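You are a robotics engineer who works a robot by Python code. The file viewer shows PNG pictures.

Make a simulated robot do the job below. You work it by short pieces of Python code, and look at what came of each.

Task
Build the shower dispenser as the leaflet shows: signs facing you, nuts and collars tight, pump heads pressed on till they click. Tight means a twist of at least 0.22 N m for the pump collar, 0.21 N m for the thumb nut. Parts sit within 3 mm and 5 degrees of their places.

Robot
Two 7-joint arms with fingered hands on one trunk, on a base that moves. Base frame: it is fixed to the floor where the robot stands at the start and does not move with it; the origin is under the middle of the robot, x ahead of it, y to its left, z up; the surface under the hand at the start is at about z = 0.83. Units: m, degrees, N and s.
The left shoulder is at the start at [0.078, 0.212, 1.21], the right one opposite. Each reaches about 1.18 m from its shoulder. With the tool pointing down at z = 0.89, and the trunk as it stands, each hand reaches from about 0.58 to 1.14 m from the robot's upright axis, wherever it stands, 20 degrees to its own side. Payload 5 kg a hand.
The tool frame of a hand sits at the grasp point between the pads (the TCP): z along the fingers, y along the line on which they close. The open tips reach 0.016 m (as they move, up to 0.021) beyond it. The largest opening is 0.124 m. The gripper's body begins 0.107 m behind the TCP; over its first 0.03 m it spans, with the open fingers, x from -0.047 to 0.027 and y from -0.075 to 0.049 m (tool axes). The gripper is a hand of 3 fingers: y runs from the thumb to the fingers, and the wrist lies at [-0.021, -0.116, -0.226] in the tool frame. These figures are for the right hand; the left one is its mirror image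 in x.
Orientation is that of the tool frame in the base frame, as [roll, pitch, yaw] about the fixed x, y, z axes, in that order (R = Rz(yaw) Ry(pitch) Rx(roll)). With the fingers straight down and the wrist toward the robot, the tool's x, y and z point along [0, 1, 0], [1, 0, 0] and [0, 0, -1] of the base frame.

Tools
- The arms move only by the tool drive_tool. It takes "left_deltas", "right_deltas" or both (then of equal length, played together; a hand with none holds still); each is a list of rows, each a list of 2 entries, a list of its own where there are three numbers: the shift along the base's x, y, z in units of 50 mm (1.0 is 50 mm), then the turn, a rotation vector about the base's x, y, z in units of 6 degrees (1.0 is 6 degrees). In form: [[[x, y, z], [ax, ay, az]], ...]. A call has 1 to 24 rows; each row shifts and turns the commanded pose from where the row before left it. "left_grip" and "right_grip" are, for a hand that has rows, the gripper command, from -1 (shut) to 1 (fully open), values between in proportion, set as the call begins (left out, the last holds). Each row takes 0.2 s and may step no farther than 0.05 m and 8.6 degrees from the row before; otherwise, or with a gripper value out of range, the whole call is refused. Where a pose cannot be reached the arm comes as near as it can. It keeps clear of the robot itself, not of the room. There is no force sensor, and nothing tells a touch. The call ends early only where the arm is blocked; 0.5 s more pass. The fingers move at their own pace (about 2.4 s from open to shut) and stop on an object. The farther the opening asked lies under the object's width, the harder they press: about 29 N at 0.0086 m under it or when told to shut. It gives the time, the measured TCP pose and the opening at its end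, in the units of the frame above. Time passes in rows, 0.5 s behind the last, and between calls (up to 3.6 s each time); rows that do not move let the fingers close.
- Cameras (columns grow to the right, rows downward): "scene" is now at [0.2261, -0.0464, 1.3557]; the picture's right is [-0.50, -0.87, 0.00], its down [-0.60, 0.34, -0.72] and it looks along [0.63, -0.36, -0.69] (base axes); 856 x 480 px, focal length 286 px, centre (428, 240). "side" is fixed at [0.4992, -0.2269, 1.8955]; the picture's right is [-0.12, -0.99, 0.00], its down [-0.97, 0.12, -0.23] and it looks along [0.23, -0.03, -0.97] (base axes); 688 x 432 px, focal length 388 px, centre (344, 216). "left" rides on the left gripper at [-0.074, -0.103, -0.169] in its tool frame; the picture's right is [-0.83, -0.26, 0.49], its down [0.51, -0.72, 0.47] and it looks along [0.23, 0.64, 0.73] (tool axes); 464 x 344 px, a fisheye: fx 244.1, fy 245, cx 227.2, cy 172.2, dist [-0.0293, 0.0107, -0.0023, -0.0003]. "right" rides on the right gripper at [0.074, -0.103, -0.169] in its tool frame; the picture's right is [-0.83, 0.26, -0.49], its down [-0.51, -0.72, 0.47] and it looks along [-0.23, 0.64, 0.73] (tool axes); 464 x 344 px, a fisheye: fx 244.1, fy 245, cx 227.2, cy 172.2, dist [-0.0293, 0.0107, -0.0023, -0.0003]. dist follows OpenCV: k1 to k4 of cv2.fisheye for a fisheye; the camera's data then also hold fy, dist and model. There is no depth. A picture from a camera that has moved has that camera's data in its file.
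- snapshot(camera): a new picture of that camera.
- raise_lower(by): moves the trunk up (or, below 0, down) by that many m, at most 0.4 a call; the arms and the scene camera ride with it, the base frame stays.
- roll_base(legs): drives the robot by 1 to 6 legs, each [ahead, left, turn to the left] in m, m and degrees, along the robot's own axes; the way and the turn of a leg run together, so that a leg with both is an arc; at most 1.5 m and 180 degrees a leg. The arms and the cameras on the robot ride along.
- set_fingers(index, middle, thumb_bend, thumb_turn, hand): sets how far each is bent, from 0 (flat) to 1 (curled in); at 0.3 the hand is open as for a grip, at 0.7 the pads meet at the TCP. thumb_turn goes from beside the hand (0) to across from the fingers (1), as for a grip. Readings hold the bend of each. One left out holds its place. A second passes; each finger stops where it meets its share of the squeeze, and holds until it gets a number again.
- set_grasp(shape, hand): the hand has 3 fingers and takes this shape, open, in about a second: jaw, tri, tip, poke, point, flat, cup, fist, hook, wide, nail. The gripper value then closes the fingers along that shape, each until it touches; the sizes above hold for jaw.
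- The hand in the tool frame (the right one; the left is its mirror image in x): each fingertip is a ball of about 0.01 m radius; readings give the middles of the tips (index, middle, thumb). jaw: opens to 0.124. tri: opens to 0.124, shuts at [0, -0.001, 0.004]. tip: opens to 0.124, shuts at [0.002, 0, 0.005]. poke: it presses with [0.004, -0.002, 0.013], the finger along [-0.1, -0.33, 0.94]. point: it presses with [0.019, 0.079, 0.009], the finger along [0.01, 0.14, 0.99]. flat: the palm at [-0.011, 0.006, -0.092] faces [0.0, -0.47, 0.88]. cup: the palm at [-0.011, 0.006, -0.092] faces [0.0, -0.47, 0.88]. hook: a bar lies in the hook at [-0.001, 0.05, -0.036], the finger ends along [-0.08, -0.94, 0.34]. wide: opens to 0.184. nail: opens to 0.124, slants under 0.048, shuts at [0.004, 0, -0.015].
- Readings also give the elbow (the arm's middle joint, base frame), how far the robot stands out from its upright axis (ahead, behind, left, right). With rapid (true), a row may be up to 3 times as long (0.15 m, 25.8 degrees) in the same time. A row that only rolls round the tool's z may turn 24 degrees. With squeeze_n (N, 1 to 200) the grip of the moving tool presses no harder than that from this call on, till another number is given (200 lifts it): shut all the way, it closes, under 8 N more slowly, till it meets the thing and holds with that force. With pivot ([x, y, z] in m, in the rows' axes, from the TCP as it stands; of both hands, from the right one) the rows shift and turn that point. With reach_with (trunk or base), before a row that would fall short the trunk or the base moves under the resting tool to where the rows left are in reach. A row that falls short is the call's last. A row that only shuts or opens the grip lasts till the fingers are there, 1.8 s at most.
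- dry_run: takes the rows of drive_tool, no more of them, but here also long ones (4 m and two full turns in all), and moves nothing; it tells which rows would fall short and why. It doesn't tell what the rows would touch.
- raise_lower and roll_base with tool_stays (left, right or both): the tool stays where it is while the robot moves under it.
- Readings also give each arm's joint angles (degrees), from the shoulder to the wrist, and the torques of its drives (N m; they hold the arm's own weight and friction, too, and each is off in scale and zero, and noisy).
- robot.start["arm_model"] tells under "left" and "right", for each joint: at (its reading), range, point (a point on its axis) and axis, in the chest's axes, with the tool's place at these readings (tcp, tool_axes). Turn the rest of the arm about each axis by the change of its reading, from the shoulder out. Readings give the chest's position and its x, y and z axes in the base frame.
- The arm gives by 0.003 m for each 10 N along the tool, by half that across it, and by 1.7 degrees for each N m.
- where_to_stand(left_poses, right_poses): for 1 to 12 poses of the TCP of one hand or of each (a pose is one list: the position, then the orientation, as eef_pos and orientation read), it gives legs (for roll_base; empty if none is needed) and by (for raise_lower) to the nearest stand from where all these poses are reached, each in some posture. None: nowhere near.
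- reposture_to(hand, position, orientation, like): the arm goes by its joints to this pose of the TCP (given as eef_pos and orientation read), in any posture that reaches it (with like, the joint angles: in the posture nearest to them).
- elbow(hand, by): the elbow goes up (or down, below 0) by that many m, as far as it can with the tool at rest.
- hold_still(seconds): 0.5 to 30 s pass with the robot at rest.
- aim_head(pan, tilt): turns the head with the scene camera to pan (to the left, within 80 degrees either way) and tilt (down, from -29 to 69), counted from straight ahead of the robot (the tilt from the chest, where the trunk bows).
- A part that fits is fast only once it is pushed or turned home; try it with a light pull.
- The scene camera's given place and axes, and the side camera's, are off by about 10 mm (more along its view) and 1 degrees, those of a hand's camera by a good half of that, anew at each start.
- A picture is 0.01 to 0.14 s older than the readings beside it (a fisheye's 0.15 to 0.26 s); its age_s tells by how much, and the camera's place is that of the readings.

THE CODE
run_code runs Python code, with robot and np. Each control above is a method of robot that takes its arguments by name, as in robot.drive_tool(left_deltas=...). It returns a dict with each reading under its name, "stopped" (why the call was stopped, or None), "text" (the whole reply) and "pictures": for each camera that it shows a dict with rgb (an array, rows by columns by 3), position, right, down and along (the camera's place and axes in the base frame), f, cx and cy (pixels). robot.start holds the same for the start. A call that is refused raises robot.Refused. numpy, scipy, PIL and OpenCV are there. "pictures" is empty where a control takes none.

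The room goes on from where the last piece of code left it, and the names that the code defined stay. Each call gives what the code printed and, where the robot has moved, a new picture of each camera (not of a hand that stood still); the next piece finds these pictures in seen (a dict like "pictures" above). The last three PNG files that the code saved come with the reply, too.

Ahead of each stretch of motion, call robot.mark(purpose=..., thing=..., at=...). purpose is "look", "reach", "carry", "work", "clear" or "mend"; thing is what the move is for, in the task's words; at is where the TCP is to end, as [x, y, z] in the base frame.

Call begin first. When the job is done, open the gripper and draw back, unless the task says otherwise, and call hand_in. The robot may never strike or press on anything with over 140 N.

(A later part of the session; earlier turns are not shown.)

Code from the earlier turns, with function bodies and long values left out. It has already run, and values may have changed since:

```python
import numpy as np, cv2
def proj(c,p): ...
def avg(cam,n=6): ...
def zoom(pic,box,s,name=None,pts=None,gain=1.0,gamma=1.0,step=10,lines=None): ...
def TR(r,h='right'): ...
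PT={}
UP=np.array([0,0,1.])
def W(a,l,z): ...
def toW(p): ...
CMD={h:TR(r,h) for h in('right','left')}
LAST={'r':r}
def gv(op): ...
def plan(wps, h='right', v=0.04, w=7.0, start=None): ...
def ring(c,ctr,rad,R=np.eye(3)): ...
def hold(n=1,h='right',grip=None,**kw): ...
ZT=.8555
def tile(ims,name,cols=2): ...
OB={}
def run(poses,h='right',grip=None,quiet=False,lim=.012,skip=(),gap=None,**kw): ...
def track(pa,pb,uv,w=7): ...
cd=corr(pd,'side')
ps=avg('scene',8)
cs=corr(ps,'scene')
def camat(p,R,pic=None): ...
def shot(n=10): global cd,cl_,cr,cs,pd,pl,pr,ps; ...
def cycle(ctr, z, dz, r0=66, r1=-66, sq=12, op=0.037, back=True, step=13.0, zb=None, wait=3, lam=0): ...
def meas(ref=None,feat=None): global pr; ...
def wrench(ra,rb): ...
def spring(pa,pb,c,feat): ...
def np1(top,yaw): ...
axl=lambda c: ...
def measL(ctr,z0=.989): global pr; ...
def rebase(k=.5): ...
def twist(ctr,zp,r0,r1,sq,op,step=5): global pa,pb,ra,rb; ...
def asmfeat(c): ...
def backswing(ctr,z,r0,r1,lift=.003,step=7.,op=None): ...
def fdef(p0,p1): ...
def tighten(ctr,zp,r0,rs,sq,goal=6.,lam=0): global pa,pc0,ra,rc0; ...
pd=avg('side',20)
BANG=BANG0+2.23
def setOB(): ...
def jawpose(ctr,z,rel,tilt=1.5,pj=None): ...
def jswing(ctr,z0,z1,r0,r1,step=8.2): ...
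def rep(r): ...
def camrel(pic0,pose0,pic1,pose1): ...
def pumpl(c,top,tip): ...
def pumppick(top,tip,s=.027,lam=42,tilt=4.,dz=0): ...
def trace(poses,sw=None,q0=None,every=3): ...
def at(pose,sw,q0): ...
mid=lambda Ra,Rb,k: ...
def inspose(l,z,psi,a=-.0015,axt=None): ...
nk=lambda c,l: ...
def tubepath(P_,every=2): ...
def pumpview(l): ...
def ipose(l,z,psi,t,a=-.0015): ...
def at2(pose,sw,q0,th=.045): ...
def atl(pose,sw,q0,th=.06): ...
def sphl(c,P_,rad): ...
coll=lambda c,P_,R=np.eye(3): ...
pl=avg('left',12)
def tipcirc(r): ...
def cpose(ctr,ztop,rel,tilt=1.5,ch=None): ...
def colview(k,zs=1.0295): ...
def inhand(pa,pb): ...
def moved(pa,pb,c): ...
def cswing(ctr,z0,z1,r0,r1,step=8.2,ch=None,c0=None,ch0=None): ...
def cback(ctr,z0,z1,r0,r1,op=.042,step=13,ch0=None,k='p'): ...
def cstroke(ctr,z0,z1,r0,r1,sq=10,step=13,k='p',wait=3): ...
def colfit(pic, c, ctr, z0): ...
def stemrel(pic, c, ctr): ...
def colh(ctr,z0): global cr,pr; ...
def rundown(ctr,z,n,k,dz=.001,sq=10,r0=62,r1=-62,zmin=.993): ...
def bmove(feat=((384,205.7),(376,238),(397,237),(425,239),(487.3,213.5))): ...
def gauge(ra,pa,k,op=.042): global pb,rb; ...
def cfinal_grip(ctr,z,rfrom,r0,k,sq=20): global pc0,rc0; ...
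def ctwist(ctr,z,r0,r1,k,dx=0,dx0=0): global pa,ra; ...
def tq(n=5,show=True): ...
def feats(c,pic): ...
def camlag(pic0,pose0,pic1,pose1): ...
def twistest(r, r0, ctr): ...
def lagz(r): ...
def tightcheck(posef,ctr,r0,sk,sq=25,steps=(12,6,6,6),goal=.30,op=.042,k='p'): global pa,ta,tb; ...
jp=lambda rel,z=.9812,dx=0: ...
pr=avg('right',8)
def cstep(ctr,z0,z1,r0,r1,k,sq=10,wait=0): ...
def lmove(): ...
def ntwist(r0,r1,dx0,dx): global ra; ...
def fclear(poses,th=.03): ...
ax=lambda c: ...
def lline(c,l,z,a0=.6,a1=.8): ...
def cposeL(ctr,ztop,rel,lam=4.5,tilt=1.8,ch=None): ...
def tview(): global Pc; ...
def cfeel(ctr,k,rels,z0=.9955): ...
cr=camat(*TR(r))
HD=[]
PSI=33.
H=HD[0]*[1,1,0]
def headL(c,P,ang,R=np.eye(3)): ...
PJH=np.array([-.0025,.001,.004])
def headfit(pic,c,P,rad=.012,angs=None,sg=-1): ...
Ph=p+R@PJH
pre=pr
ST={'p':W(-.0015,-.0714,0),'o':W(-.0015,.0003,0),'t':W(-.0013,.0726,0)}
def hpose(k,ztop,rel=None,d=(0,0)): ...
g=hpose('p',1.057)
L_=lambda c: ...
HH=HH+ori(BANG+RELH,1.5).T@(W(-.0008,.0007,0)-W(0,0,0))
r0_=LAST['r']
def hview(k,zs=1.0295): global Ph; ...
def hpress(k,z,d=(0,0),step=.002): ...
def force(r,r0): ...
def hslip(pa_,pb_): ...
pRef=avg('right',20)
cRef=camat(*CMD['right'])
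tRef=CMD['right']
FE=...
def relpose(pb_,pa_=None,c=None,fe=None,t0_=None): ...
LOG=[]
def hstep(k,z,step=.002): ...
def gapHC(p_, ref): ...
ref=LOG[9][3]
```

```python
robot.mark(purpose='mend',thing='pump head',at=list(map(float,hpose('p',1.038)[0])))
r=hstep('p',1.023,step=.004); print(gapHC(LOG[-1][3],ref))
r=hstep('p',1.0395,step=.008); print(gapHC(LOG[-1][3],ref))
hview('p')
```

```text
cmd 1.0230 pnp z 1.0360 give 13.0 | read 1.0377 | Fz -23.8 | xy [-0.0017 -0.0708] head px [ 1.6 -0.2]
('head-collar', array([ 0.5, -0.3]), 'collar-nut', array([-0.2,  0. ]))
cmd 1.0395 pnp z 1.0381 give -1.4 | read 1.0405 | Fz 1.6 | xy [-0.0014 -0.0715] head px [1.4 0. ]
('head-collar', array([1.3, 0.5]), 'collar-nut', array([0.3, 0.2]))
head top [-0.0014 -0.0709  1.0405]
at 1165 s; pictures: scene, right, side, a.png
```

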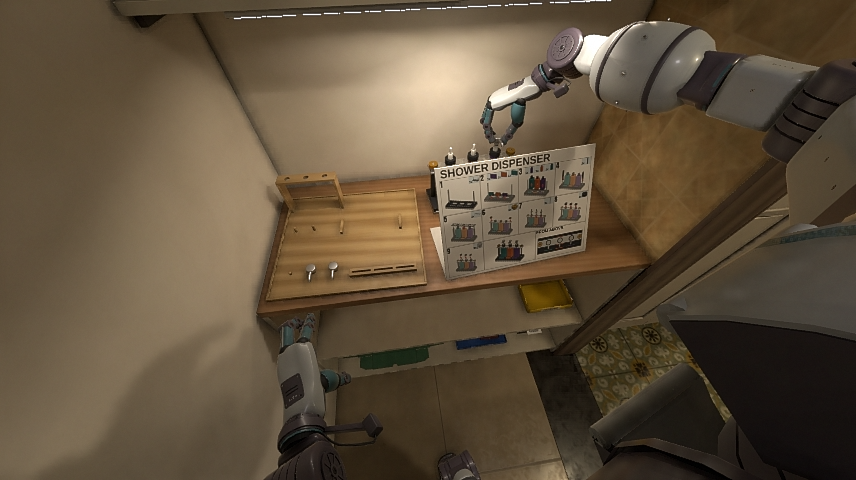

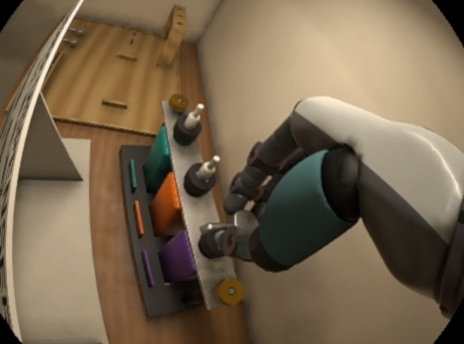

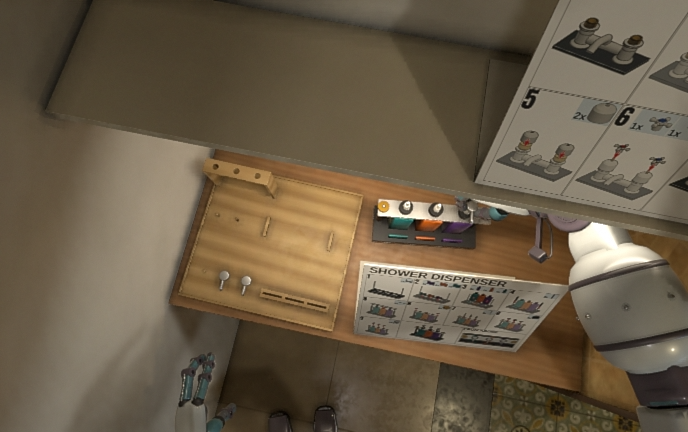

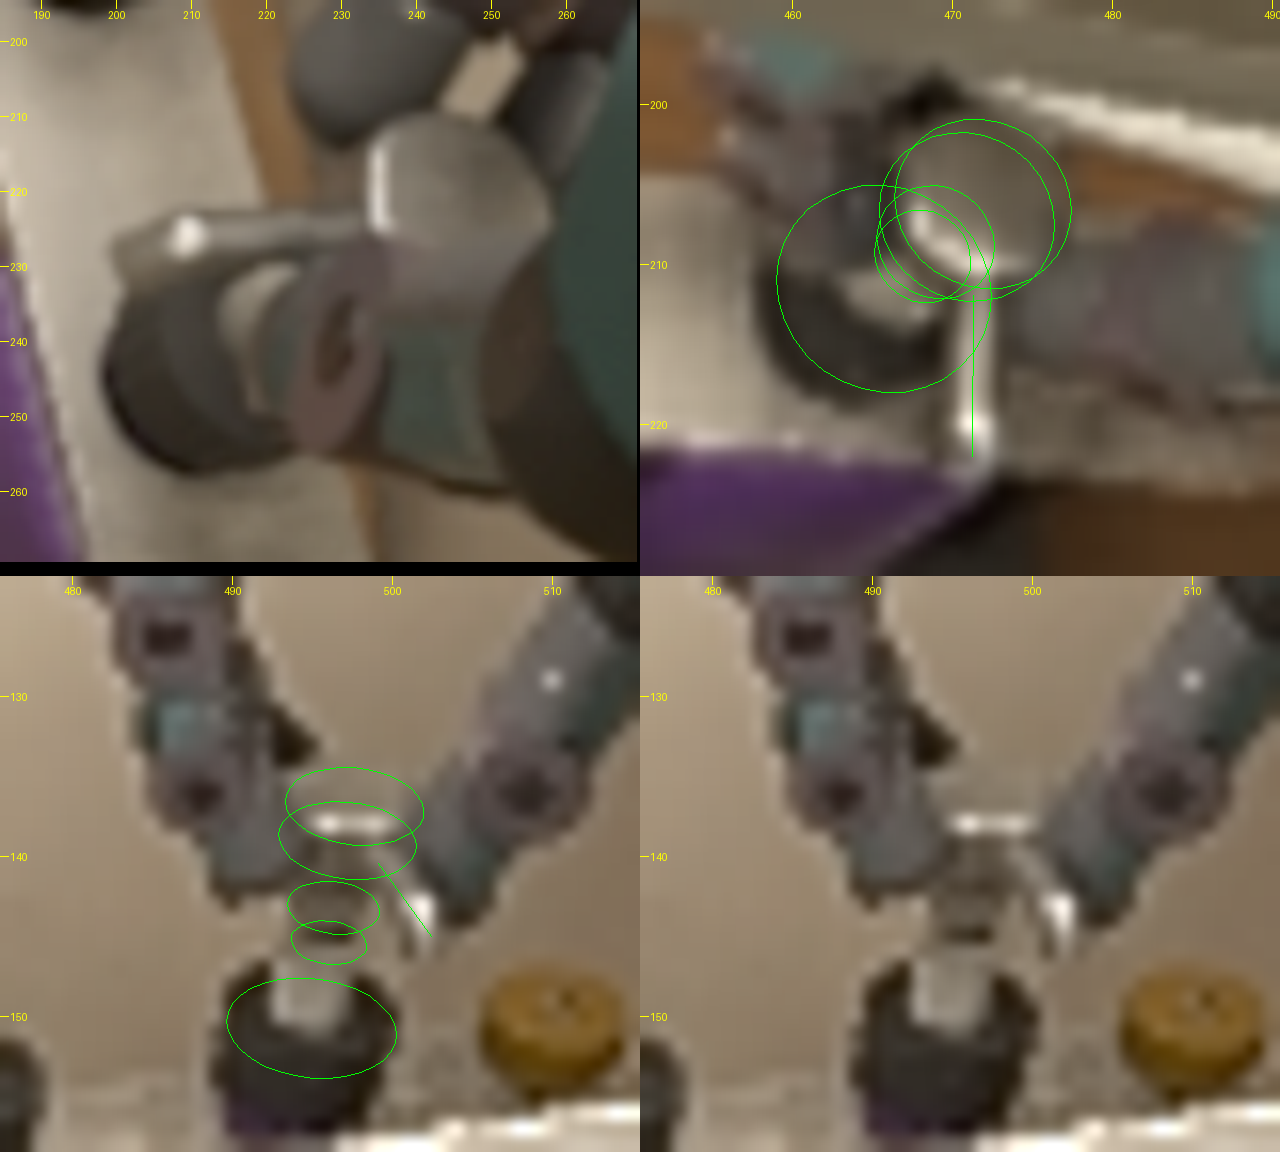

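```python
robot.mark(purpose='clear',thing='pump head',at=list(map(float,hpose('p',1.062)[0])))
r=hold(1,grip=gv(.038),quiet=True,skip=('pumpP',),squeeze_n=20); rep(r)
shot(16); prel=pr; ps_rel=ps; pd_rel=pd
u=proj(cs,ST['p']+UP*1.025); v=proj(cd,ST['p']+UP*1.039); L_=lambda c:headL(c,ST['p']+UP*1.039,BANG+180)
tile([zoom(pr,(185,195,270,270),7.5,gamma=.7,lines=L_(cr)),zoom(pd,(v[0]-20,v[1]-12,v[0]+20,v[1]+24),16,lines=L_(cd)),zoom(ps,(u[0]-20,u[1]-18,u[0]+20,u[1]+18),16,lines=L_(cs),gamma=.8),zoom(ps,(u[0]-20,u[1]-18,u[0]+20,u[1]+18),16,gamma=.8)],'a.png')
OB['pumpP']=(ST['p']+UP*.99,ST['p']+UP*1.03,.0125)
def reach_head(i,k):
    global g,H
    H=HD[i]*[1,1,0]; g=jawpose(H-np.array([.001,0,0]),.855,PSI-BANG,pj=PJH)
    robot.mark(purpose='reach',thing='pump head',at=list(map(float,g[0])))
    p0,R0=CMD['right']; l0=toW(p0)[1]
    wps=[(p0*[1,1,0]+UP*1.063,R0,.012),(W(-.004,max(l0+.05,.11),1.063),R0,.04),(W(-.008,.17,1.058),R0,.045),(np.array([.715,-.19,1.03]),mid(R0,g[1],.5),.045),(g[0]+np.array([.012,-.04,.085]),g[1],.045),(g[0]+UP*.04,g[1],.03),(g[0]+UP*.022,g[1],.015)]
    P_=plan(wps); print(fclear(P_)); print([toW(p).round(3).tolist() for p,R in P_[:6]])
    r=run(P_,lim=.008,skip=('pump'+k.upper(),)); rep(r); shot(16)
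    u=proj(cr,H+UP*.85)
    tile([zoom(pr,(u[0]-50,u[1]-30,u[0]+40,u[1]+40),8,lines=headL(cr,H+UP*.86,160),gamma=.65),zoom(pd,(390,185,490,240),7,lines=sum([headL(cd,ST[k_]+UP*1.039,BANG+180)[::3] for k_ in 'top'],[]))],'b.png')
reach_head(1,'p')
```

```text
gap 0.0388 tips [[8.8, 27.5, 3.9], [-16.5, 29.2, 4.5], [0.2, -30.1, 3.4]] off [0.2 0.7 1. ] [ 0.    0.14 -0.03] [1.06, 1.0, 0.36] None
{'pumpO': (0.014, 3), 'pumpP': (0.012, 0), 'pumpT': (0.017, 6)}
[[-0.003, -0.071, 1.043], [-0.003, -0.071, 1.054], [-0.003, -0.057, 1.062], [-0.003, -0.021, 1.063], [-0.004, 0.019, 1.063], [-0.004, 0.058, 1.063]]
guard n 21 q [76, 31, -95, 103, 35, -53, 56] err 0.0 {'shelf': (0.028, 3)}
stopped: None | t 1171.3 | pos [0.634, 0.0681, 0.8837] [178.5, 0.1, 122.9] gap 0.0388 bend [0.58, 0.58, 0.57, 1.0]
  q [75.2, 30.7, -93.7, 103.4, 34.8, -53.9, 55.4] elbow [0.4057, -0.4247, 1.198] chest [-0.008, -0.0004, 1.376] pitch 8.8
  clear {'leaf': 0.069, 'left': 0.091, 'top': 0.092} sw 84
  off cmd mm [ 0.5 -0.4  2.7] deg [-0.08 -0.05 -0.1 ]
gap 0.0388 tips [[8.8, 27.5, 3.9], [-15.2, 29.2, 4.8], [-0.1, -29.9, 2.9]] off [ 0.5 -0.4  2.7] [-0.08 -0.05 -0.1 ] [-0.33, 1.13, 0.27] None
at 1171 s; pictures: scene, right, side, a.png, b.png
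```

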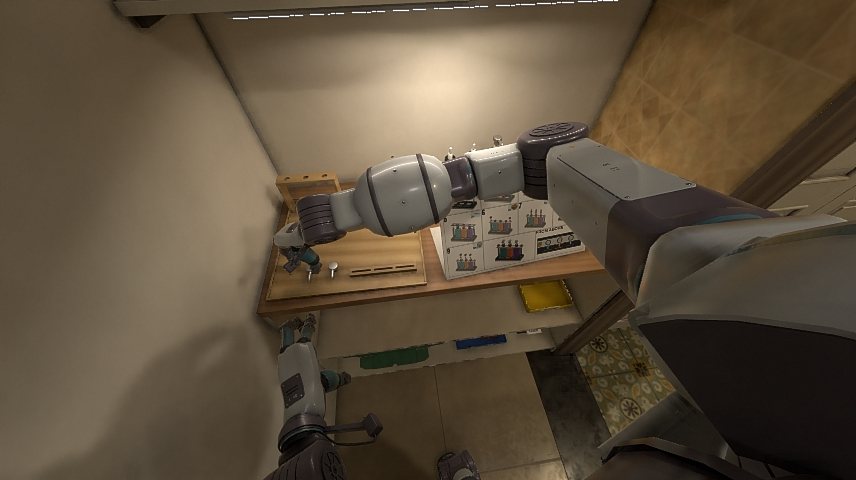

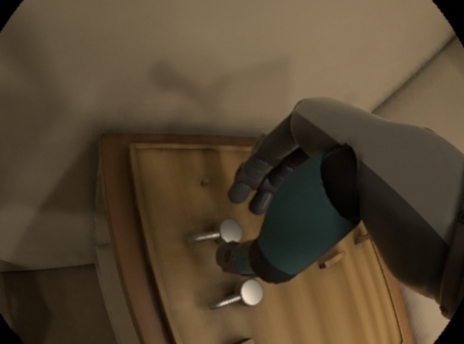

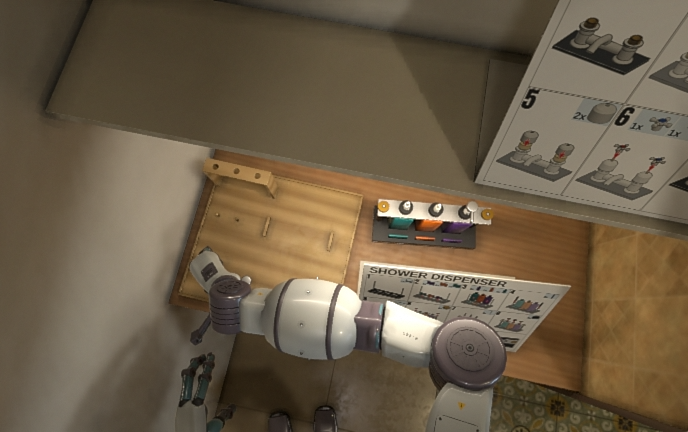

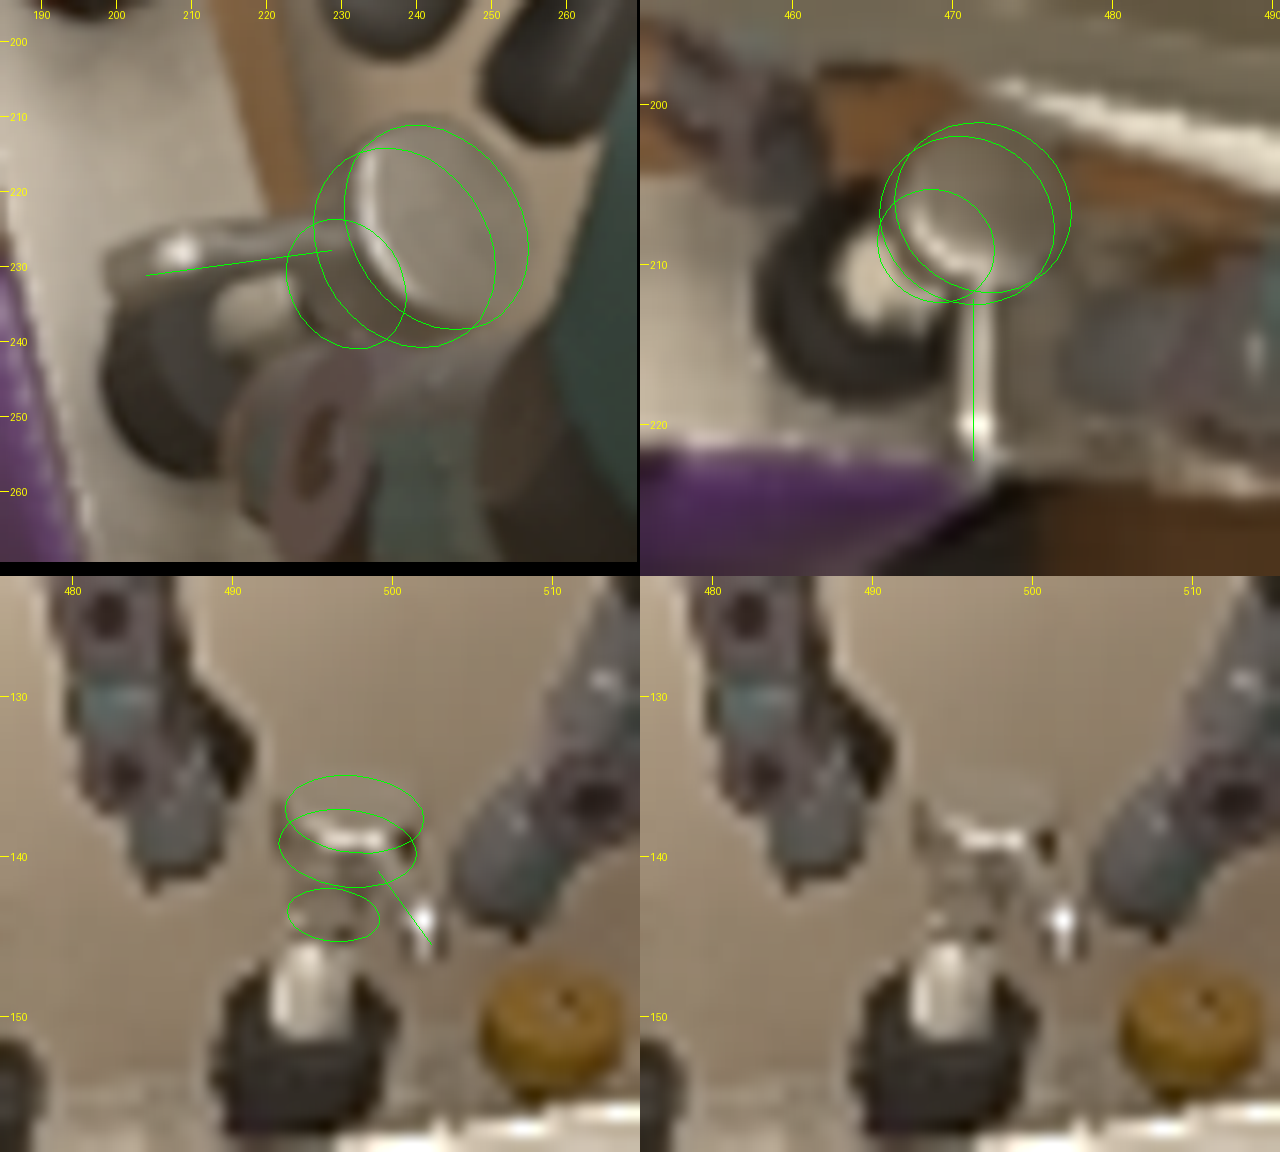

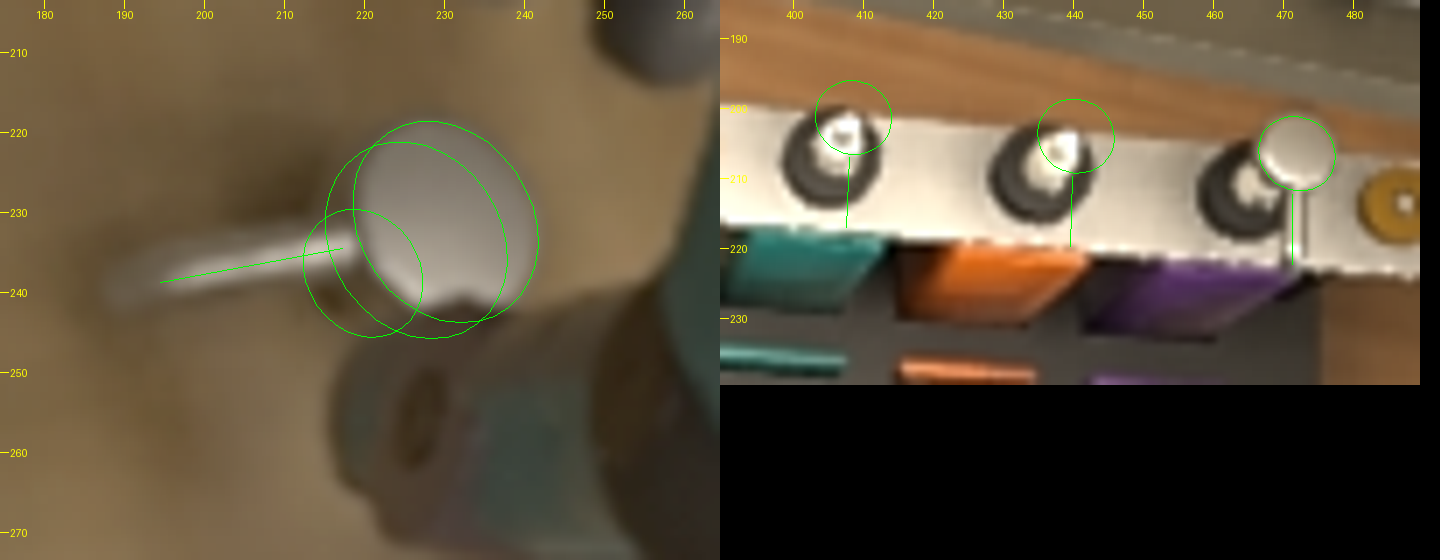

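```python
def take_head(k):
    global pre,g2
    r=run(plan([(g[0],g[1],.012)]),lim=.008,quiet=True); rep(r); pre=avg('right',10)
    r=hold(1,grip=-1,squeeze_n=20,quiet=True); rep(r); print(tipcirc(r))
    assert .011<r['right_finger_gap']<.019
    g2=hpose(k,1.057)
    robot.mark(purpose='carry',thing='pump head',at=list(map(float,hpose(k,1.039)[0])))
    p0,R0=CMD['right']; lk=toW(ST[k])[1]
    wps=[(p0+UP*.025,R0,.014),(p0+np.array([.012,-.06,.09]),R0,.04),(np.array([.715,-.2,1.04]),mid(R0,g2[1],.5),.045),(W(-.008,.16,1.064),g2[1],.045),(W(-.003,lk+.03,1.063),g2[1],.03),(g2[0],g2[1],.012)]
    P_=plan(wps); print(fclear(P_)); print([toW(p).round(3).tolist() for p,R in P_[-9:]])
    r=run(P_,lim=.008); rep(r)
RELH=54.5
take_head('o')
def hview2(k):
    global Ph
    shot(24); p,R=TR(LAST['r']); Ph=p+R@HH; print('head top',toW(Ph).round(4))
    c0=ST[k]; L_=lambda c:headL(c,Ph,BANG+180)+[ring(c,c0+UP*1.012,.007),ring(c,c0+UP*.9935,.016)]
    u=proj(cs,c0+UP*1.03); v=proj(cd,Ph)
    tile([zoom(pr,(185,195,270,270),7.5,gamma=.7,lines=L_(cr)),zoom(pd,(v[0]-20,v[1]-12,v[0]+20,v[1]+24),16,lines=L_(cd)),zoom(ps,(u[0]-20,u[1]-18,u[0]+20,u[1]+18),16,lines=L_(cs),gamma=.8),zoom(pre,(185,195,270,270),7.5,gamma=.7,lines=L_(cr)[:4])],'a.png')
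hview2('o')
```

```text
gap 0.0388 tips [[8.8, 27.5, 3.9], [-15.2, 29.2, 4.8], [-0.1, -29.9, 2.9]] off [1.4 0.8 1.2] [-0.08 -0.05 -0.1 ] [-0.49, 1.11, 0.43] None
gap 0.0184 tips [[9.1, 16.3, 4.7], [-14.9, 17.9, 4.6], [0.2, -21.8, 4.1]] off [1.5 1.  1.6] [-0.08 -0.05 -0.1 ] [-0.19, 0.97, 0.34] None
(array([-0.0041, -0.0007]), np.float64(0.021522325098344286))
{'pumpT': (0.013, 17), 'pumpO': (0.016, 17)}
[[-0.014, 0.17, 1.061], [-0.007, 0.138, 1.064], [-0.006, 0.108, 1.064], [-0.005, 0.079, 1.063], [-0.004, 0.05, 1.063], [-0.003, 0.028, 1.062], [-0.003, 0.015, 1.06], [-0.003, 0.005, 1.057], [-0.003, 0.001, 1.056]]
guard n 21 q [88, 70, -87, 84, 110, -50, -39] err 0.0 {'shelf': (0.029, 16)}
stopped: None | t 1178.4 | pos [0.7145, -0.4797, 1.0576] [178.7, 0.0, 133.0] gap 0.0167 bend [0.66, 0.66, 0.65, 1.0]
  q [87.5, 69.9, -85.9, 83.9, 109.7, -50.7, -38.4] elbow [0.2067, -0.6507, 1.3351] chest [-0.0078, -0.0004, 1.3759] pitch 8.9
  clear {'shelf': 0.034, 'back': 0.082, 'right': 0.077} sw 93
  off cmd mm [ 1.4 -0.4  1.1] deg [-0.14  0.15  0.07]
gap 0.0167 tips [[9.2, 16.9, 4.0], [-15.2, 16.1, 5.0], [0.2, -18.9, 3.5]] off [ 1.4 -0.4  1.1] [-0.14  0.15  0.07] [0.95, 1.05, 0.36] None
head top [-0.0001  0.0002  1.0581]
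at 1178 s; pictures: scene, right, side, a.png
```

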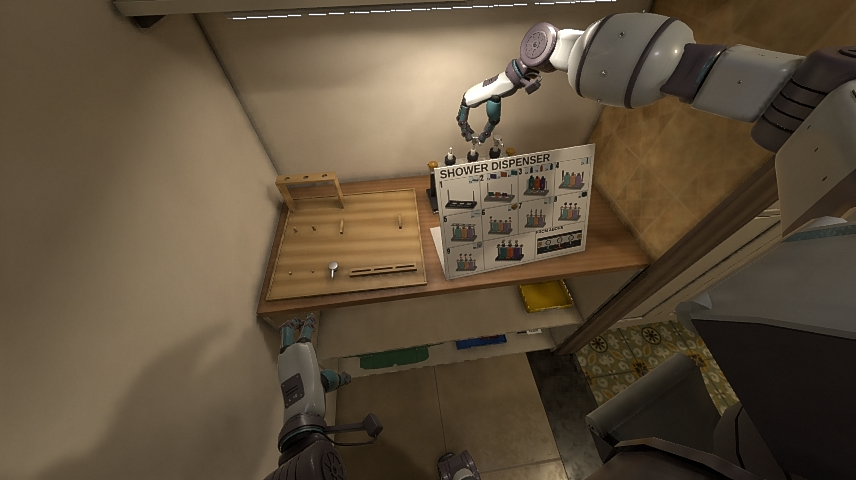

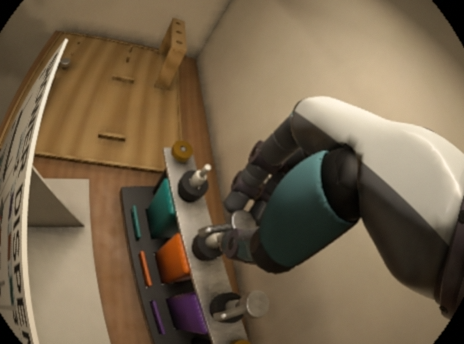

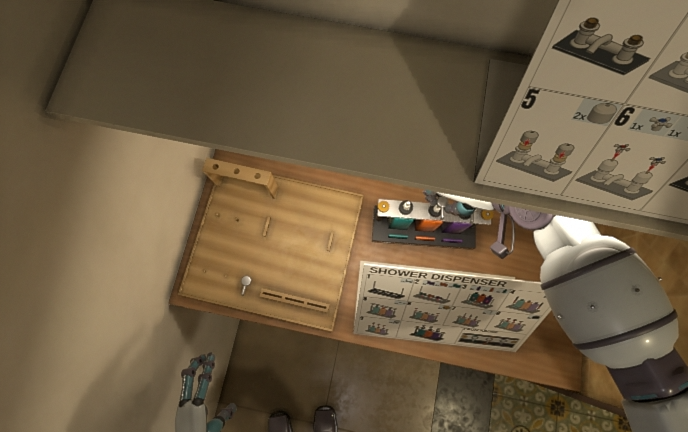

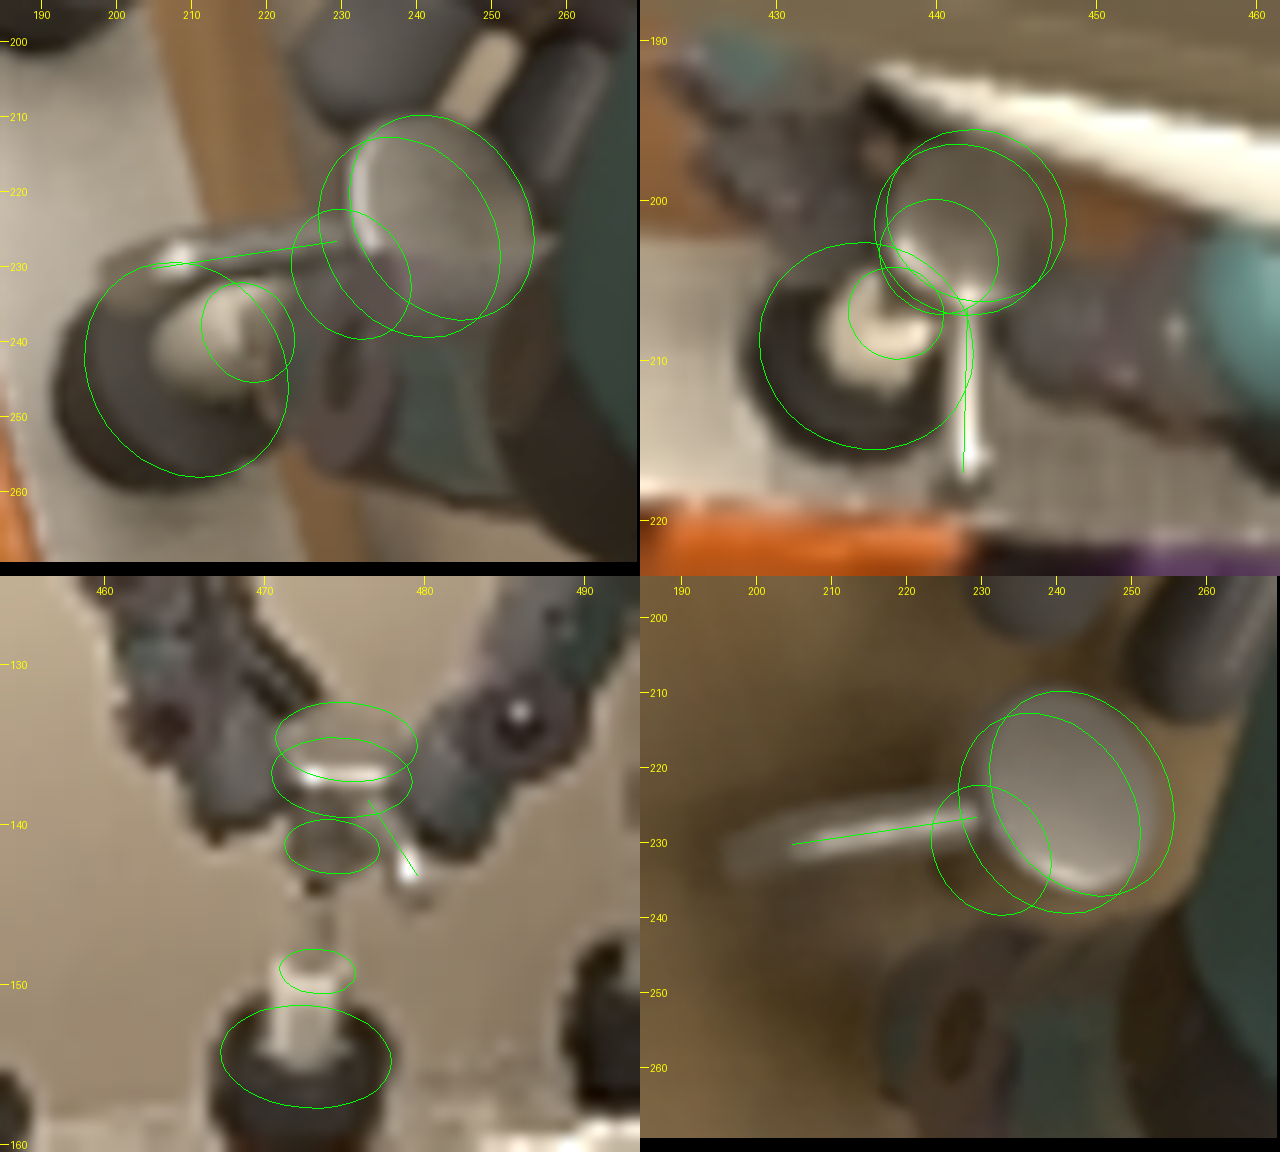

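```python
RELH=53.3
def setref(k):
    global pRef,cRef,tRef,FE,r0_
    r0_=LAST['r']; pRef=avg('right',16); tRef=CMD['right']; cRef=camat(*tRef)
    P3=[W(0,.125,.986),W(0,-.124,.986),W(-.021,-.138,.972),W(-.021,.138,.972),W(-.061,-.139,ZT),W(-.061,.139,ZT),PT['foot BL'],PT['tray BR'],np.array([.755,-.05,.843]),np.array([.70,-.22,.843]),W(-.012,.072,.985),W(-.012,0,.985),W(-.012,-.072,.985),W(-.0013,.0726,1.029)]+[W(-.05,l,.868) for l in (-.097,-.047,-.025,.025,.047,.097)]
    FE=[]
    for P in P3:
        u=proj(cRef,P)
        if 22<u[0]<440 and 22<u[1]<322 and not (u[0]>185 and 150<u[1]<285 and u[0]+u[1]>405): FE.append((tuple(u),P[2]))
    print(len(FE),'features')
r=run(plan([(*hpose('o',1.0535),.004,2)]),lim=.008,skip=('pumpO',),quiet=True); setref('o')
r=hstep('o',1.046,step=.004)
if LOG[-1][1]<1.0485:
    robot.mark(purpose='work',thing='pump head',at=list(map(float,hpose('o',1.039)[0])))
    r=hstep('o',1.023,step=.004)
hview('o')
```

```text
15 features
cmd 1.0460 pnp z 1.0472 give 1.2 | read 1.0490 | Fz -4.2 | xy [-0.0016  0.0006] head px [ 0.  -0.1]
cmd 1.0230 pnp z 1.0357 give 12.7 | read 1.0390 | Fz -25.6 | xy [-0.0001  0.0013] head px [ 1.  -0.6]
head top [-0.0009  0.0012  1.039 ]
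at 1182 s; pictures: scene, right, side, a.png
```

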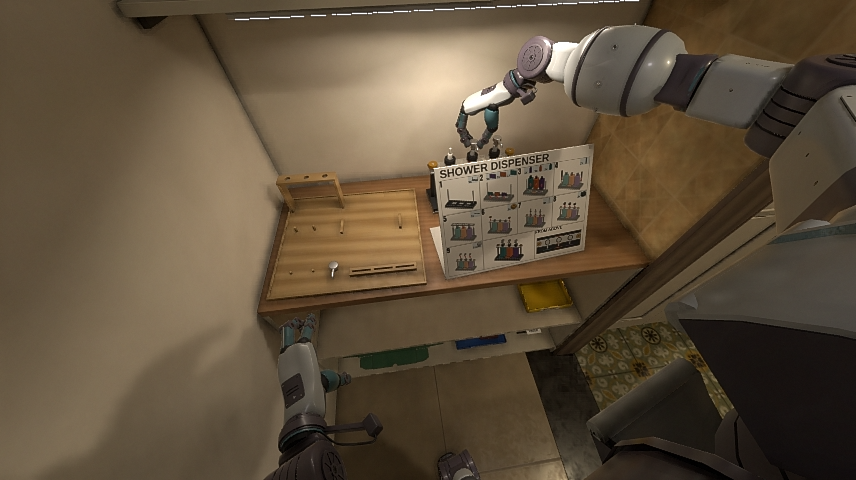

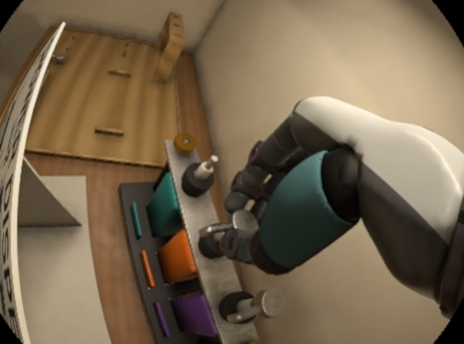

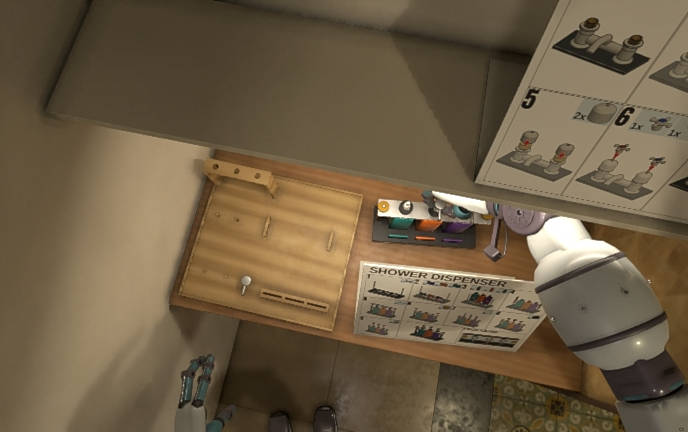

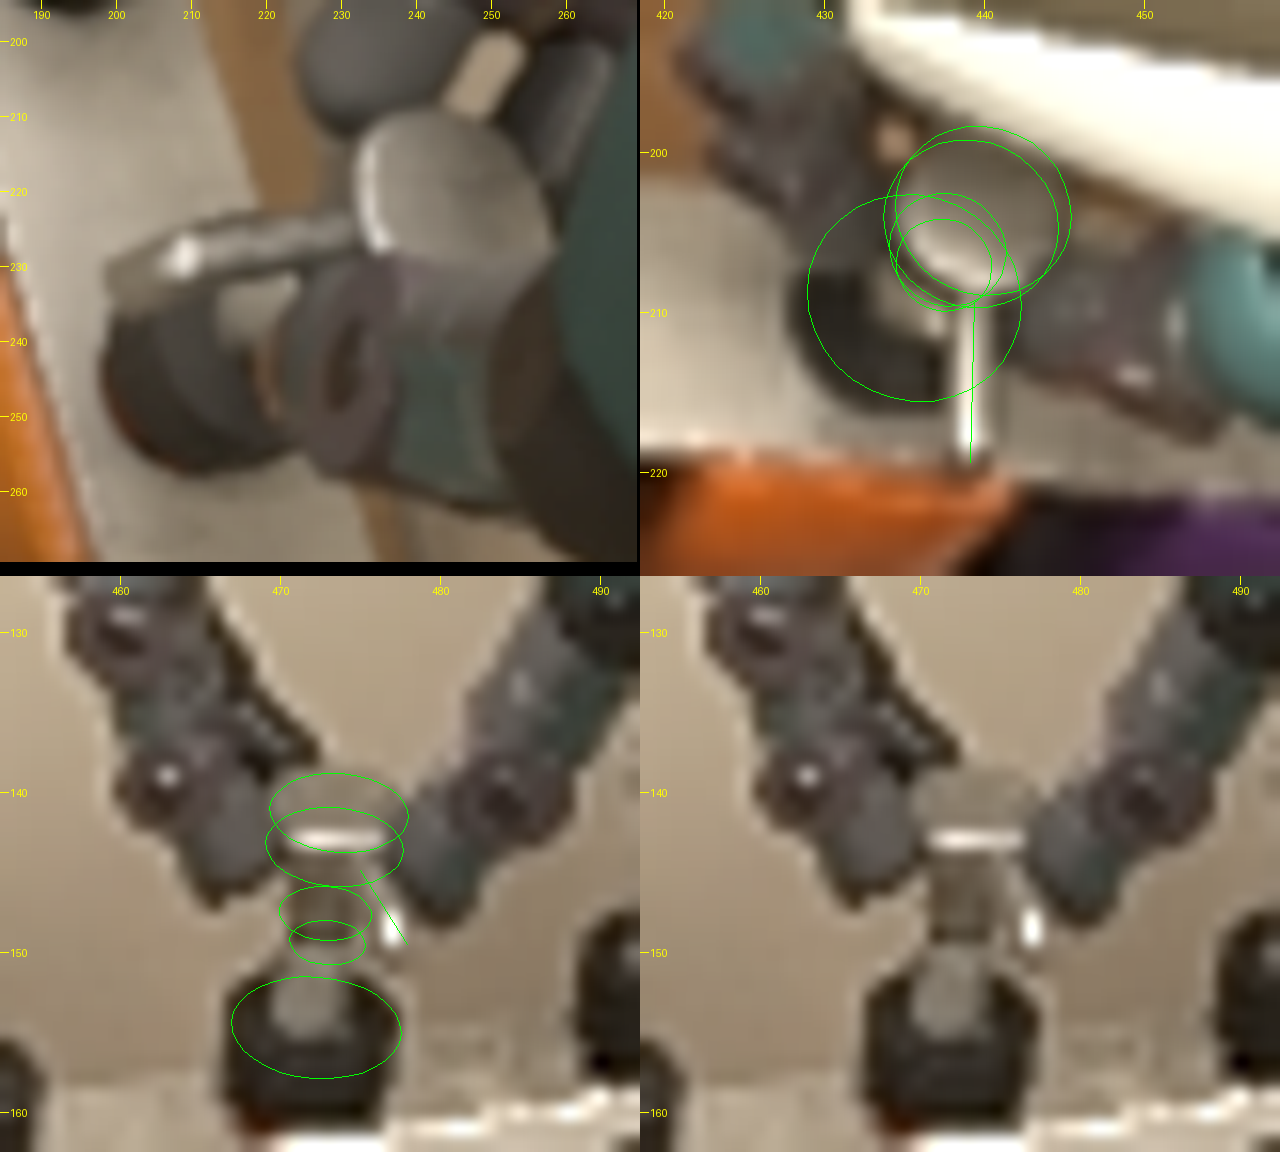

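```python
r=hstep('o',1.0402,step=.008)
held=LOG[-1][1]<1.0392
print('held',held,bmove())
```

```text
cmd 1.0402 pnp z 1.0386 give -1.6 | read 1.0407 | Fz -1.3 | xy [-0.0005  0.0015] head px [-0.1 -0.1]
held True [[-0.02, 0.0], [-0.0, 0.28], [-0.11, 0.02], [0.45, 0.05], None]
at 1184 s; pictures: scene, left, side
```

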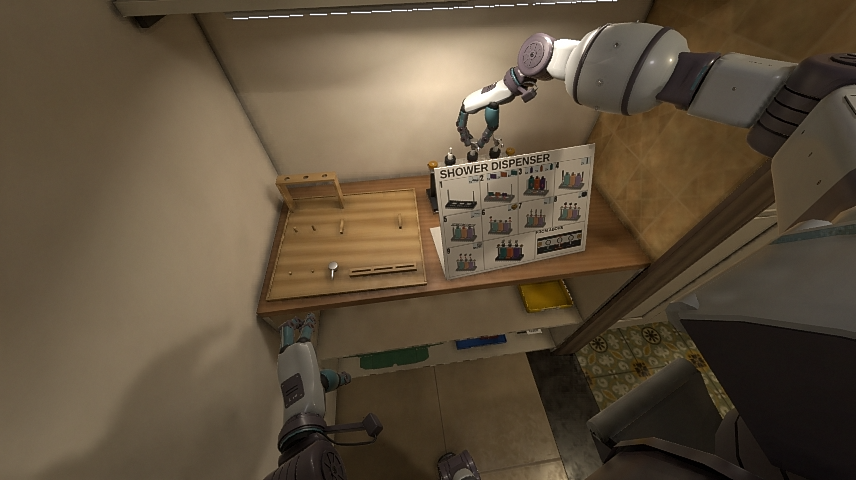

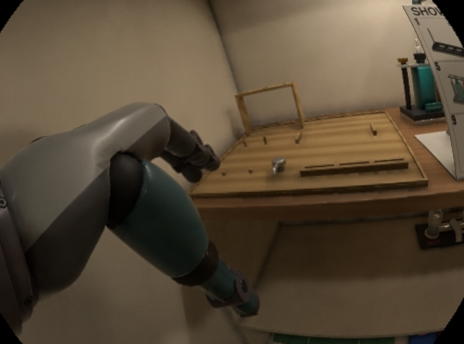

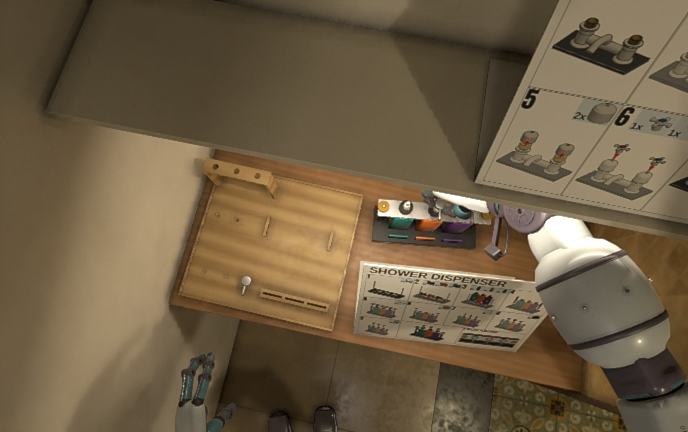

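```python
r=hstep('o',1.0425)
assert LOG[-1][1]<1.0410
robot.mark(purpose='clear',thing='pump head',at=list(map(float,hpose('o',1.062)[0])))
r=run([hpose('o',1.040)]*2,grip=gv(.038),quiet=True,skip=('pumpO',)); r=LAST['r']; rep(r)
if r['right_finger_gap']<.034: r=hold(1,grip=gv(.038),quiet=True,skip=('pumpO',)); rep(r)
def seatview(k):
    shot(16); u=proj(cs,ST[k]+UP*1.025); v=proj(cd,ST[k]+UP*1.039); L_=lambda c:headL(c,ST[k]+UP*1.039,BANG+180)
    tile([zoom(pr,(185,195,270,270),7.5,gamma=.7,lines=L_(cr)),zoom(pd,(v[0]-20,v[1]-12,v[0]+20,v[1]+24),16,lines=L_(cd)),zoom(ps,(u[0]-20,u[1]-18,u[0]+20,u[1]+18),16,lines=L_(cs),gamma=.8),zoom(ps,(u[0]-20,u[1]-18,u[0]+20,u[1]+18),16,gamma=.8)],'a.png')
seatview('o')
OB['pumpO']=(ST['o']+UP*.99,ST['o']+UP*1.03,.0125)
reach_head(2,'o')
```

```text
cmd 1.0425 pnp z 1.0399 give -2.6 | read 1.0430 | Fz 3.0 | xy [-0.0003  0.0013] head px [-0.1  0. ]
gap 0.0224 tips [[9.3, 19.8, 4.5], [-15.5, 19.5, 5.5], [0.0, -22.9, 3.4]] off [1.6 0.1 1.1] [-0.07  0.07 -0.03] [0.91, 1.18, 0.25] None
gap 0.0376 tips [[9.5, 29.1, 5.6], [-15.5, 28.9, 4.8], [0.6, -30.0, 3.5]] off [1.4 0.1 0.9] [-0.07  0.07 -0.03] [0.97, 1.13, 0.36] None
{'pumpT': (0.013, 3), 'pumpO': (0.012, 0), 'pumpP': (0.028, 0)}
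[[-0.003, 0.001, 1.043], [-0.003, 0.001, 1.053], [-0.003, 0.013, 1.061], [-0.004, 0.046, 1.063], [-0.004, 0.084, 1.063], [-0.005, 0.124, 1.062]]
guard n 19 q [75, 38, -95, 109, 34, -52, 56] err 0.0 {'shelf': (0.03, 3)}
stopped: None | t 1191.1 | pos [0.6147, 0.0117, 0.8823] [178.4, -0.3, 122.7] gap 0.0376 bend [0.58, 0.58, 0.58, 1.0]
  q [75.3, 37.9, -95.0, 108.9, 34.1, -51.9, 55.8] elbow [0.3777, -0.4776, 1.2082] chest [-0.0089, -0.0007, 1.3751] pitch 8.8
  clear {'leaf': 0.063, 'top': 0.09} sw 87
  off cmd mm [ 1.7 -0.1  1.3] deg [ 0.31  0.08 -0.3 ]
gap 0.0376 tips [[9.5, 29.1, 5.6], [-15.5, 28.9, 4.8], [0.6, -30.0, 3.5]] off [ 1.7 -0.1  1.3] [ 0.31  0.08 -0.3 ] [-0.49, 1.15, 0.29] None
at 1191 s; pictures: scene, right, side, a.png, b.png
```

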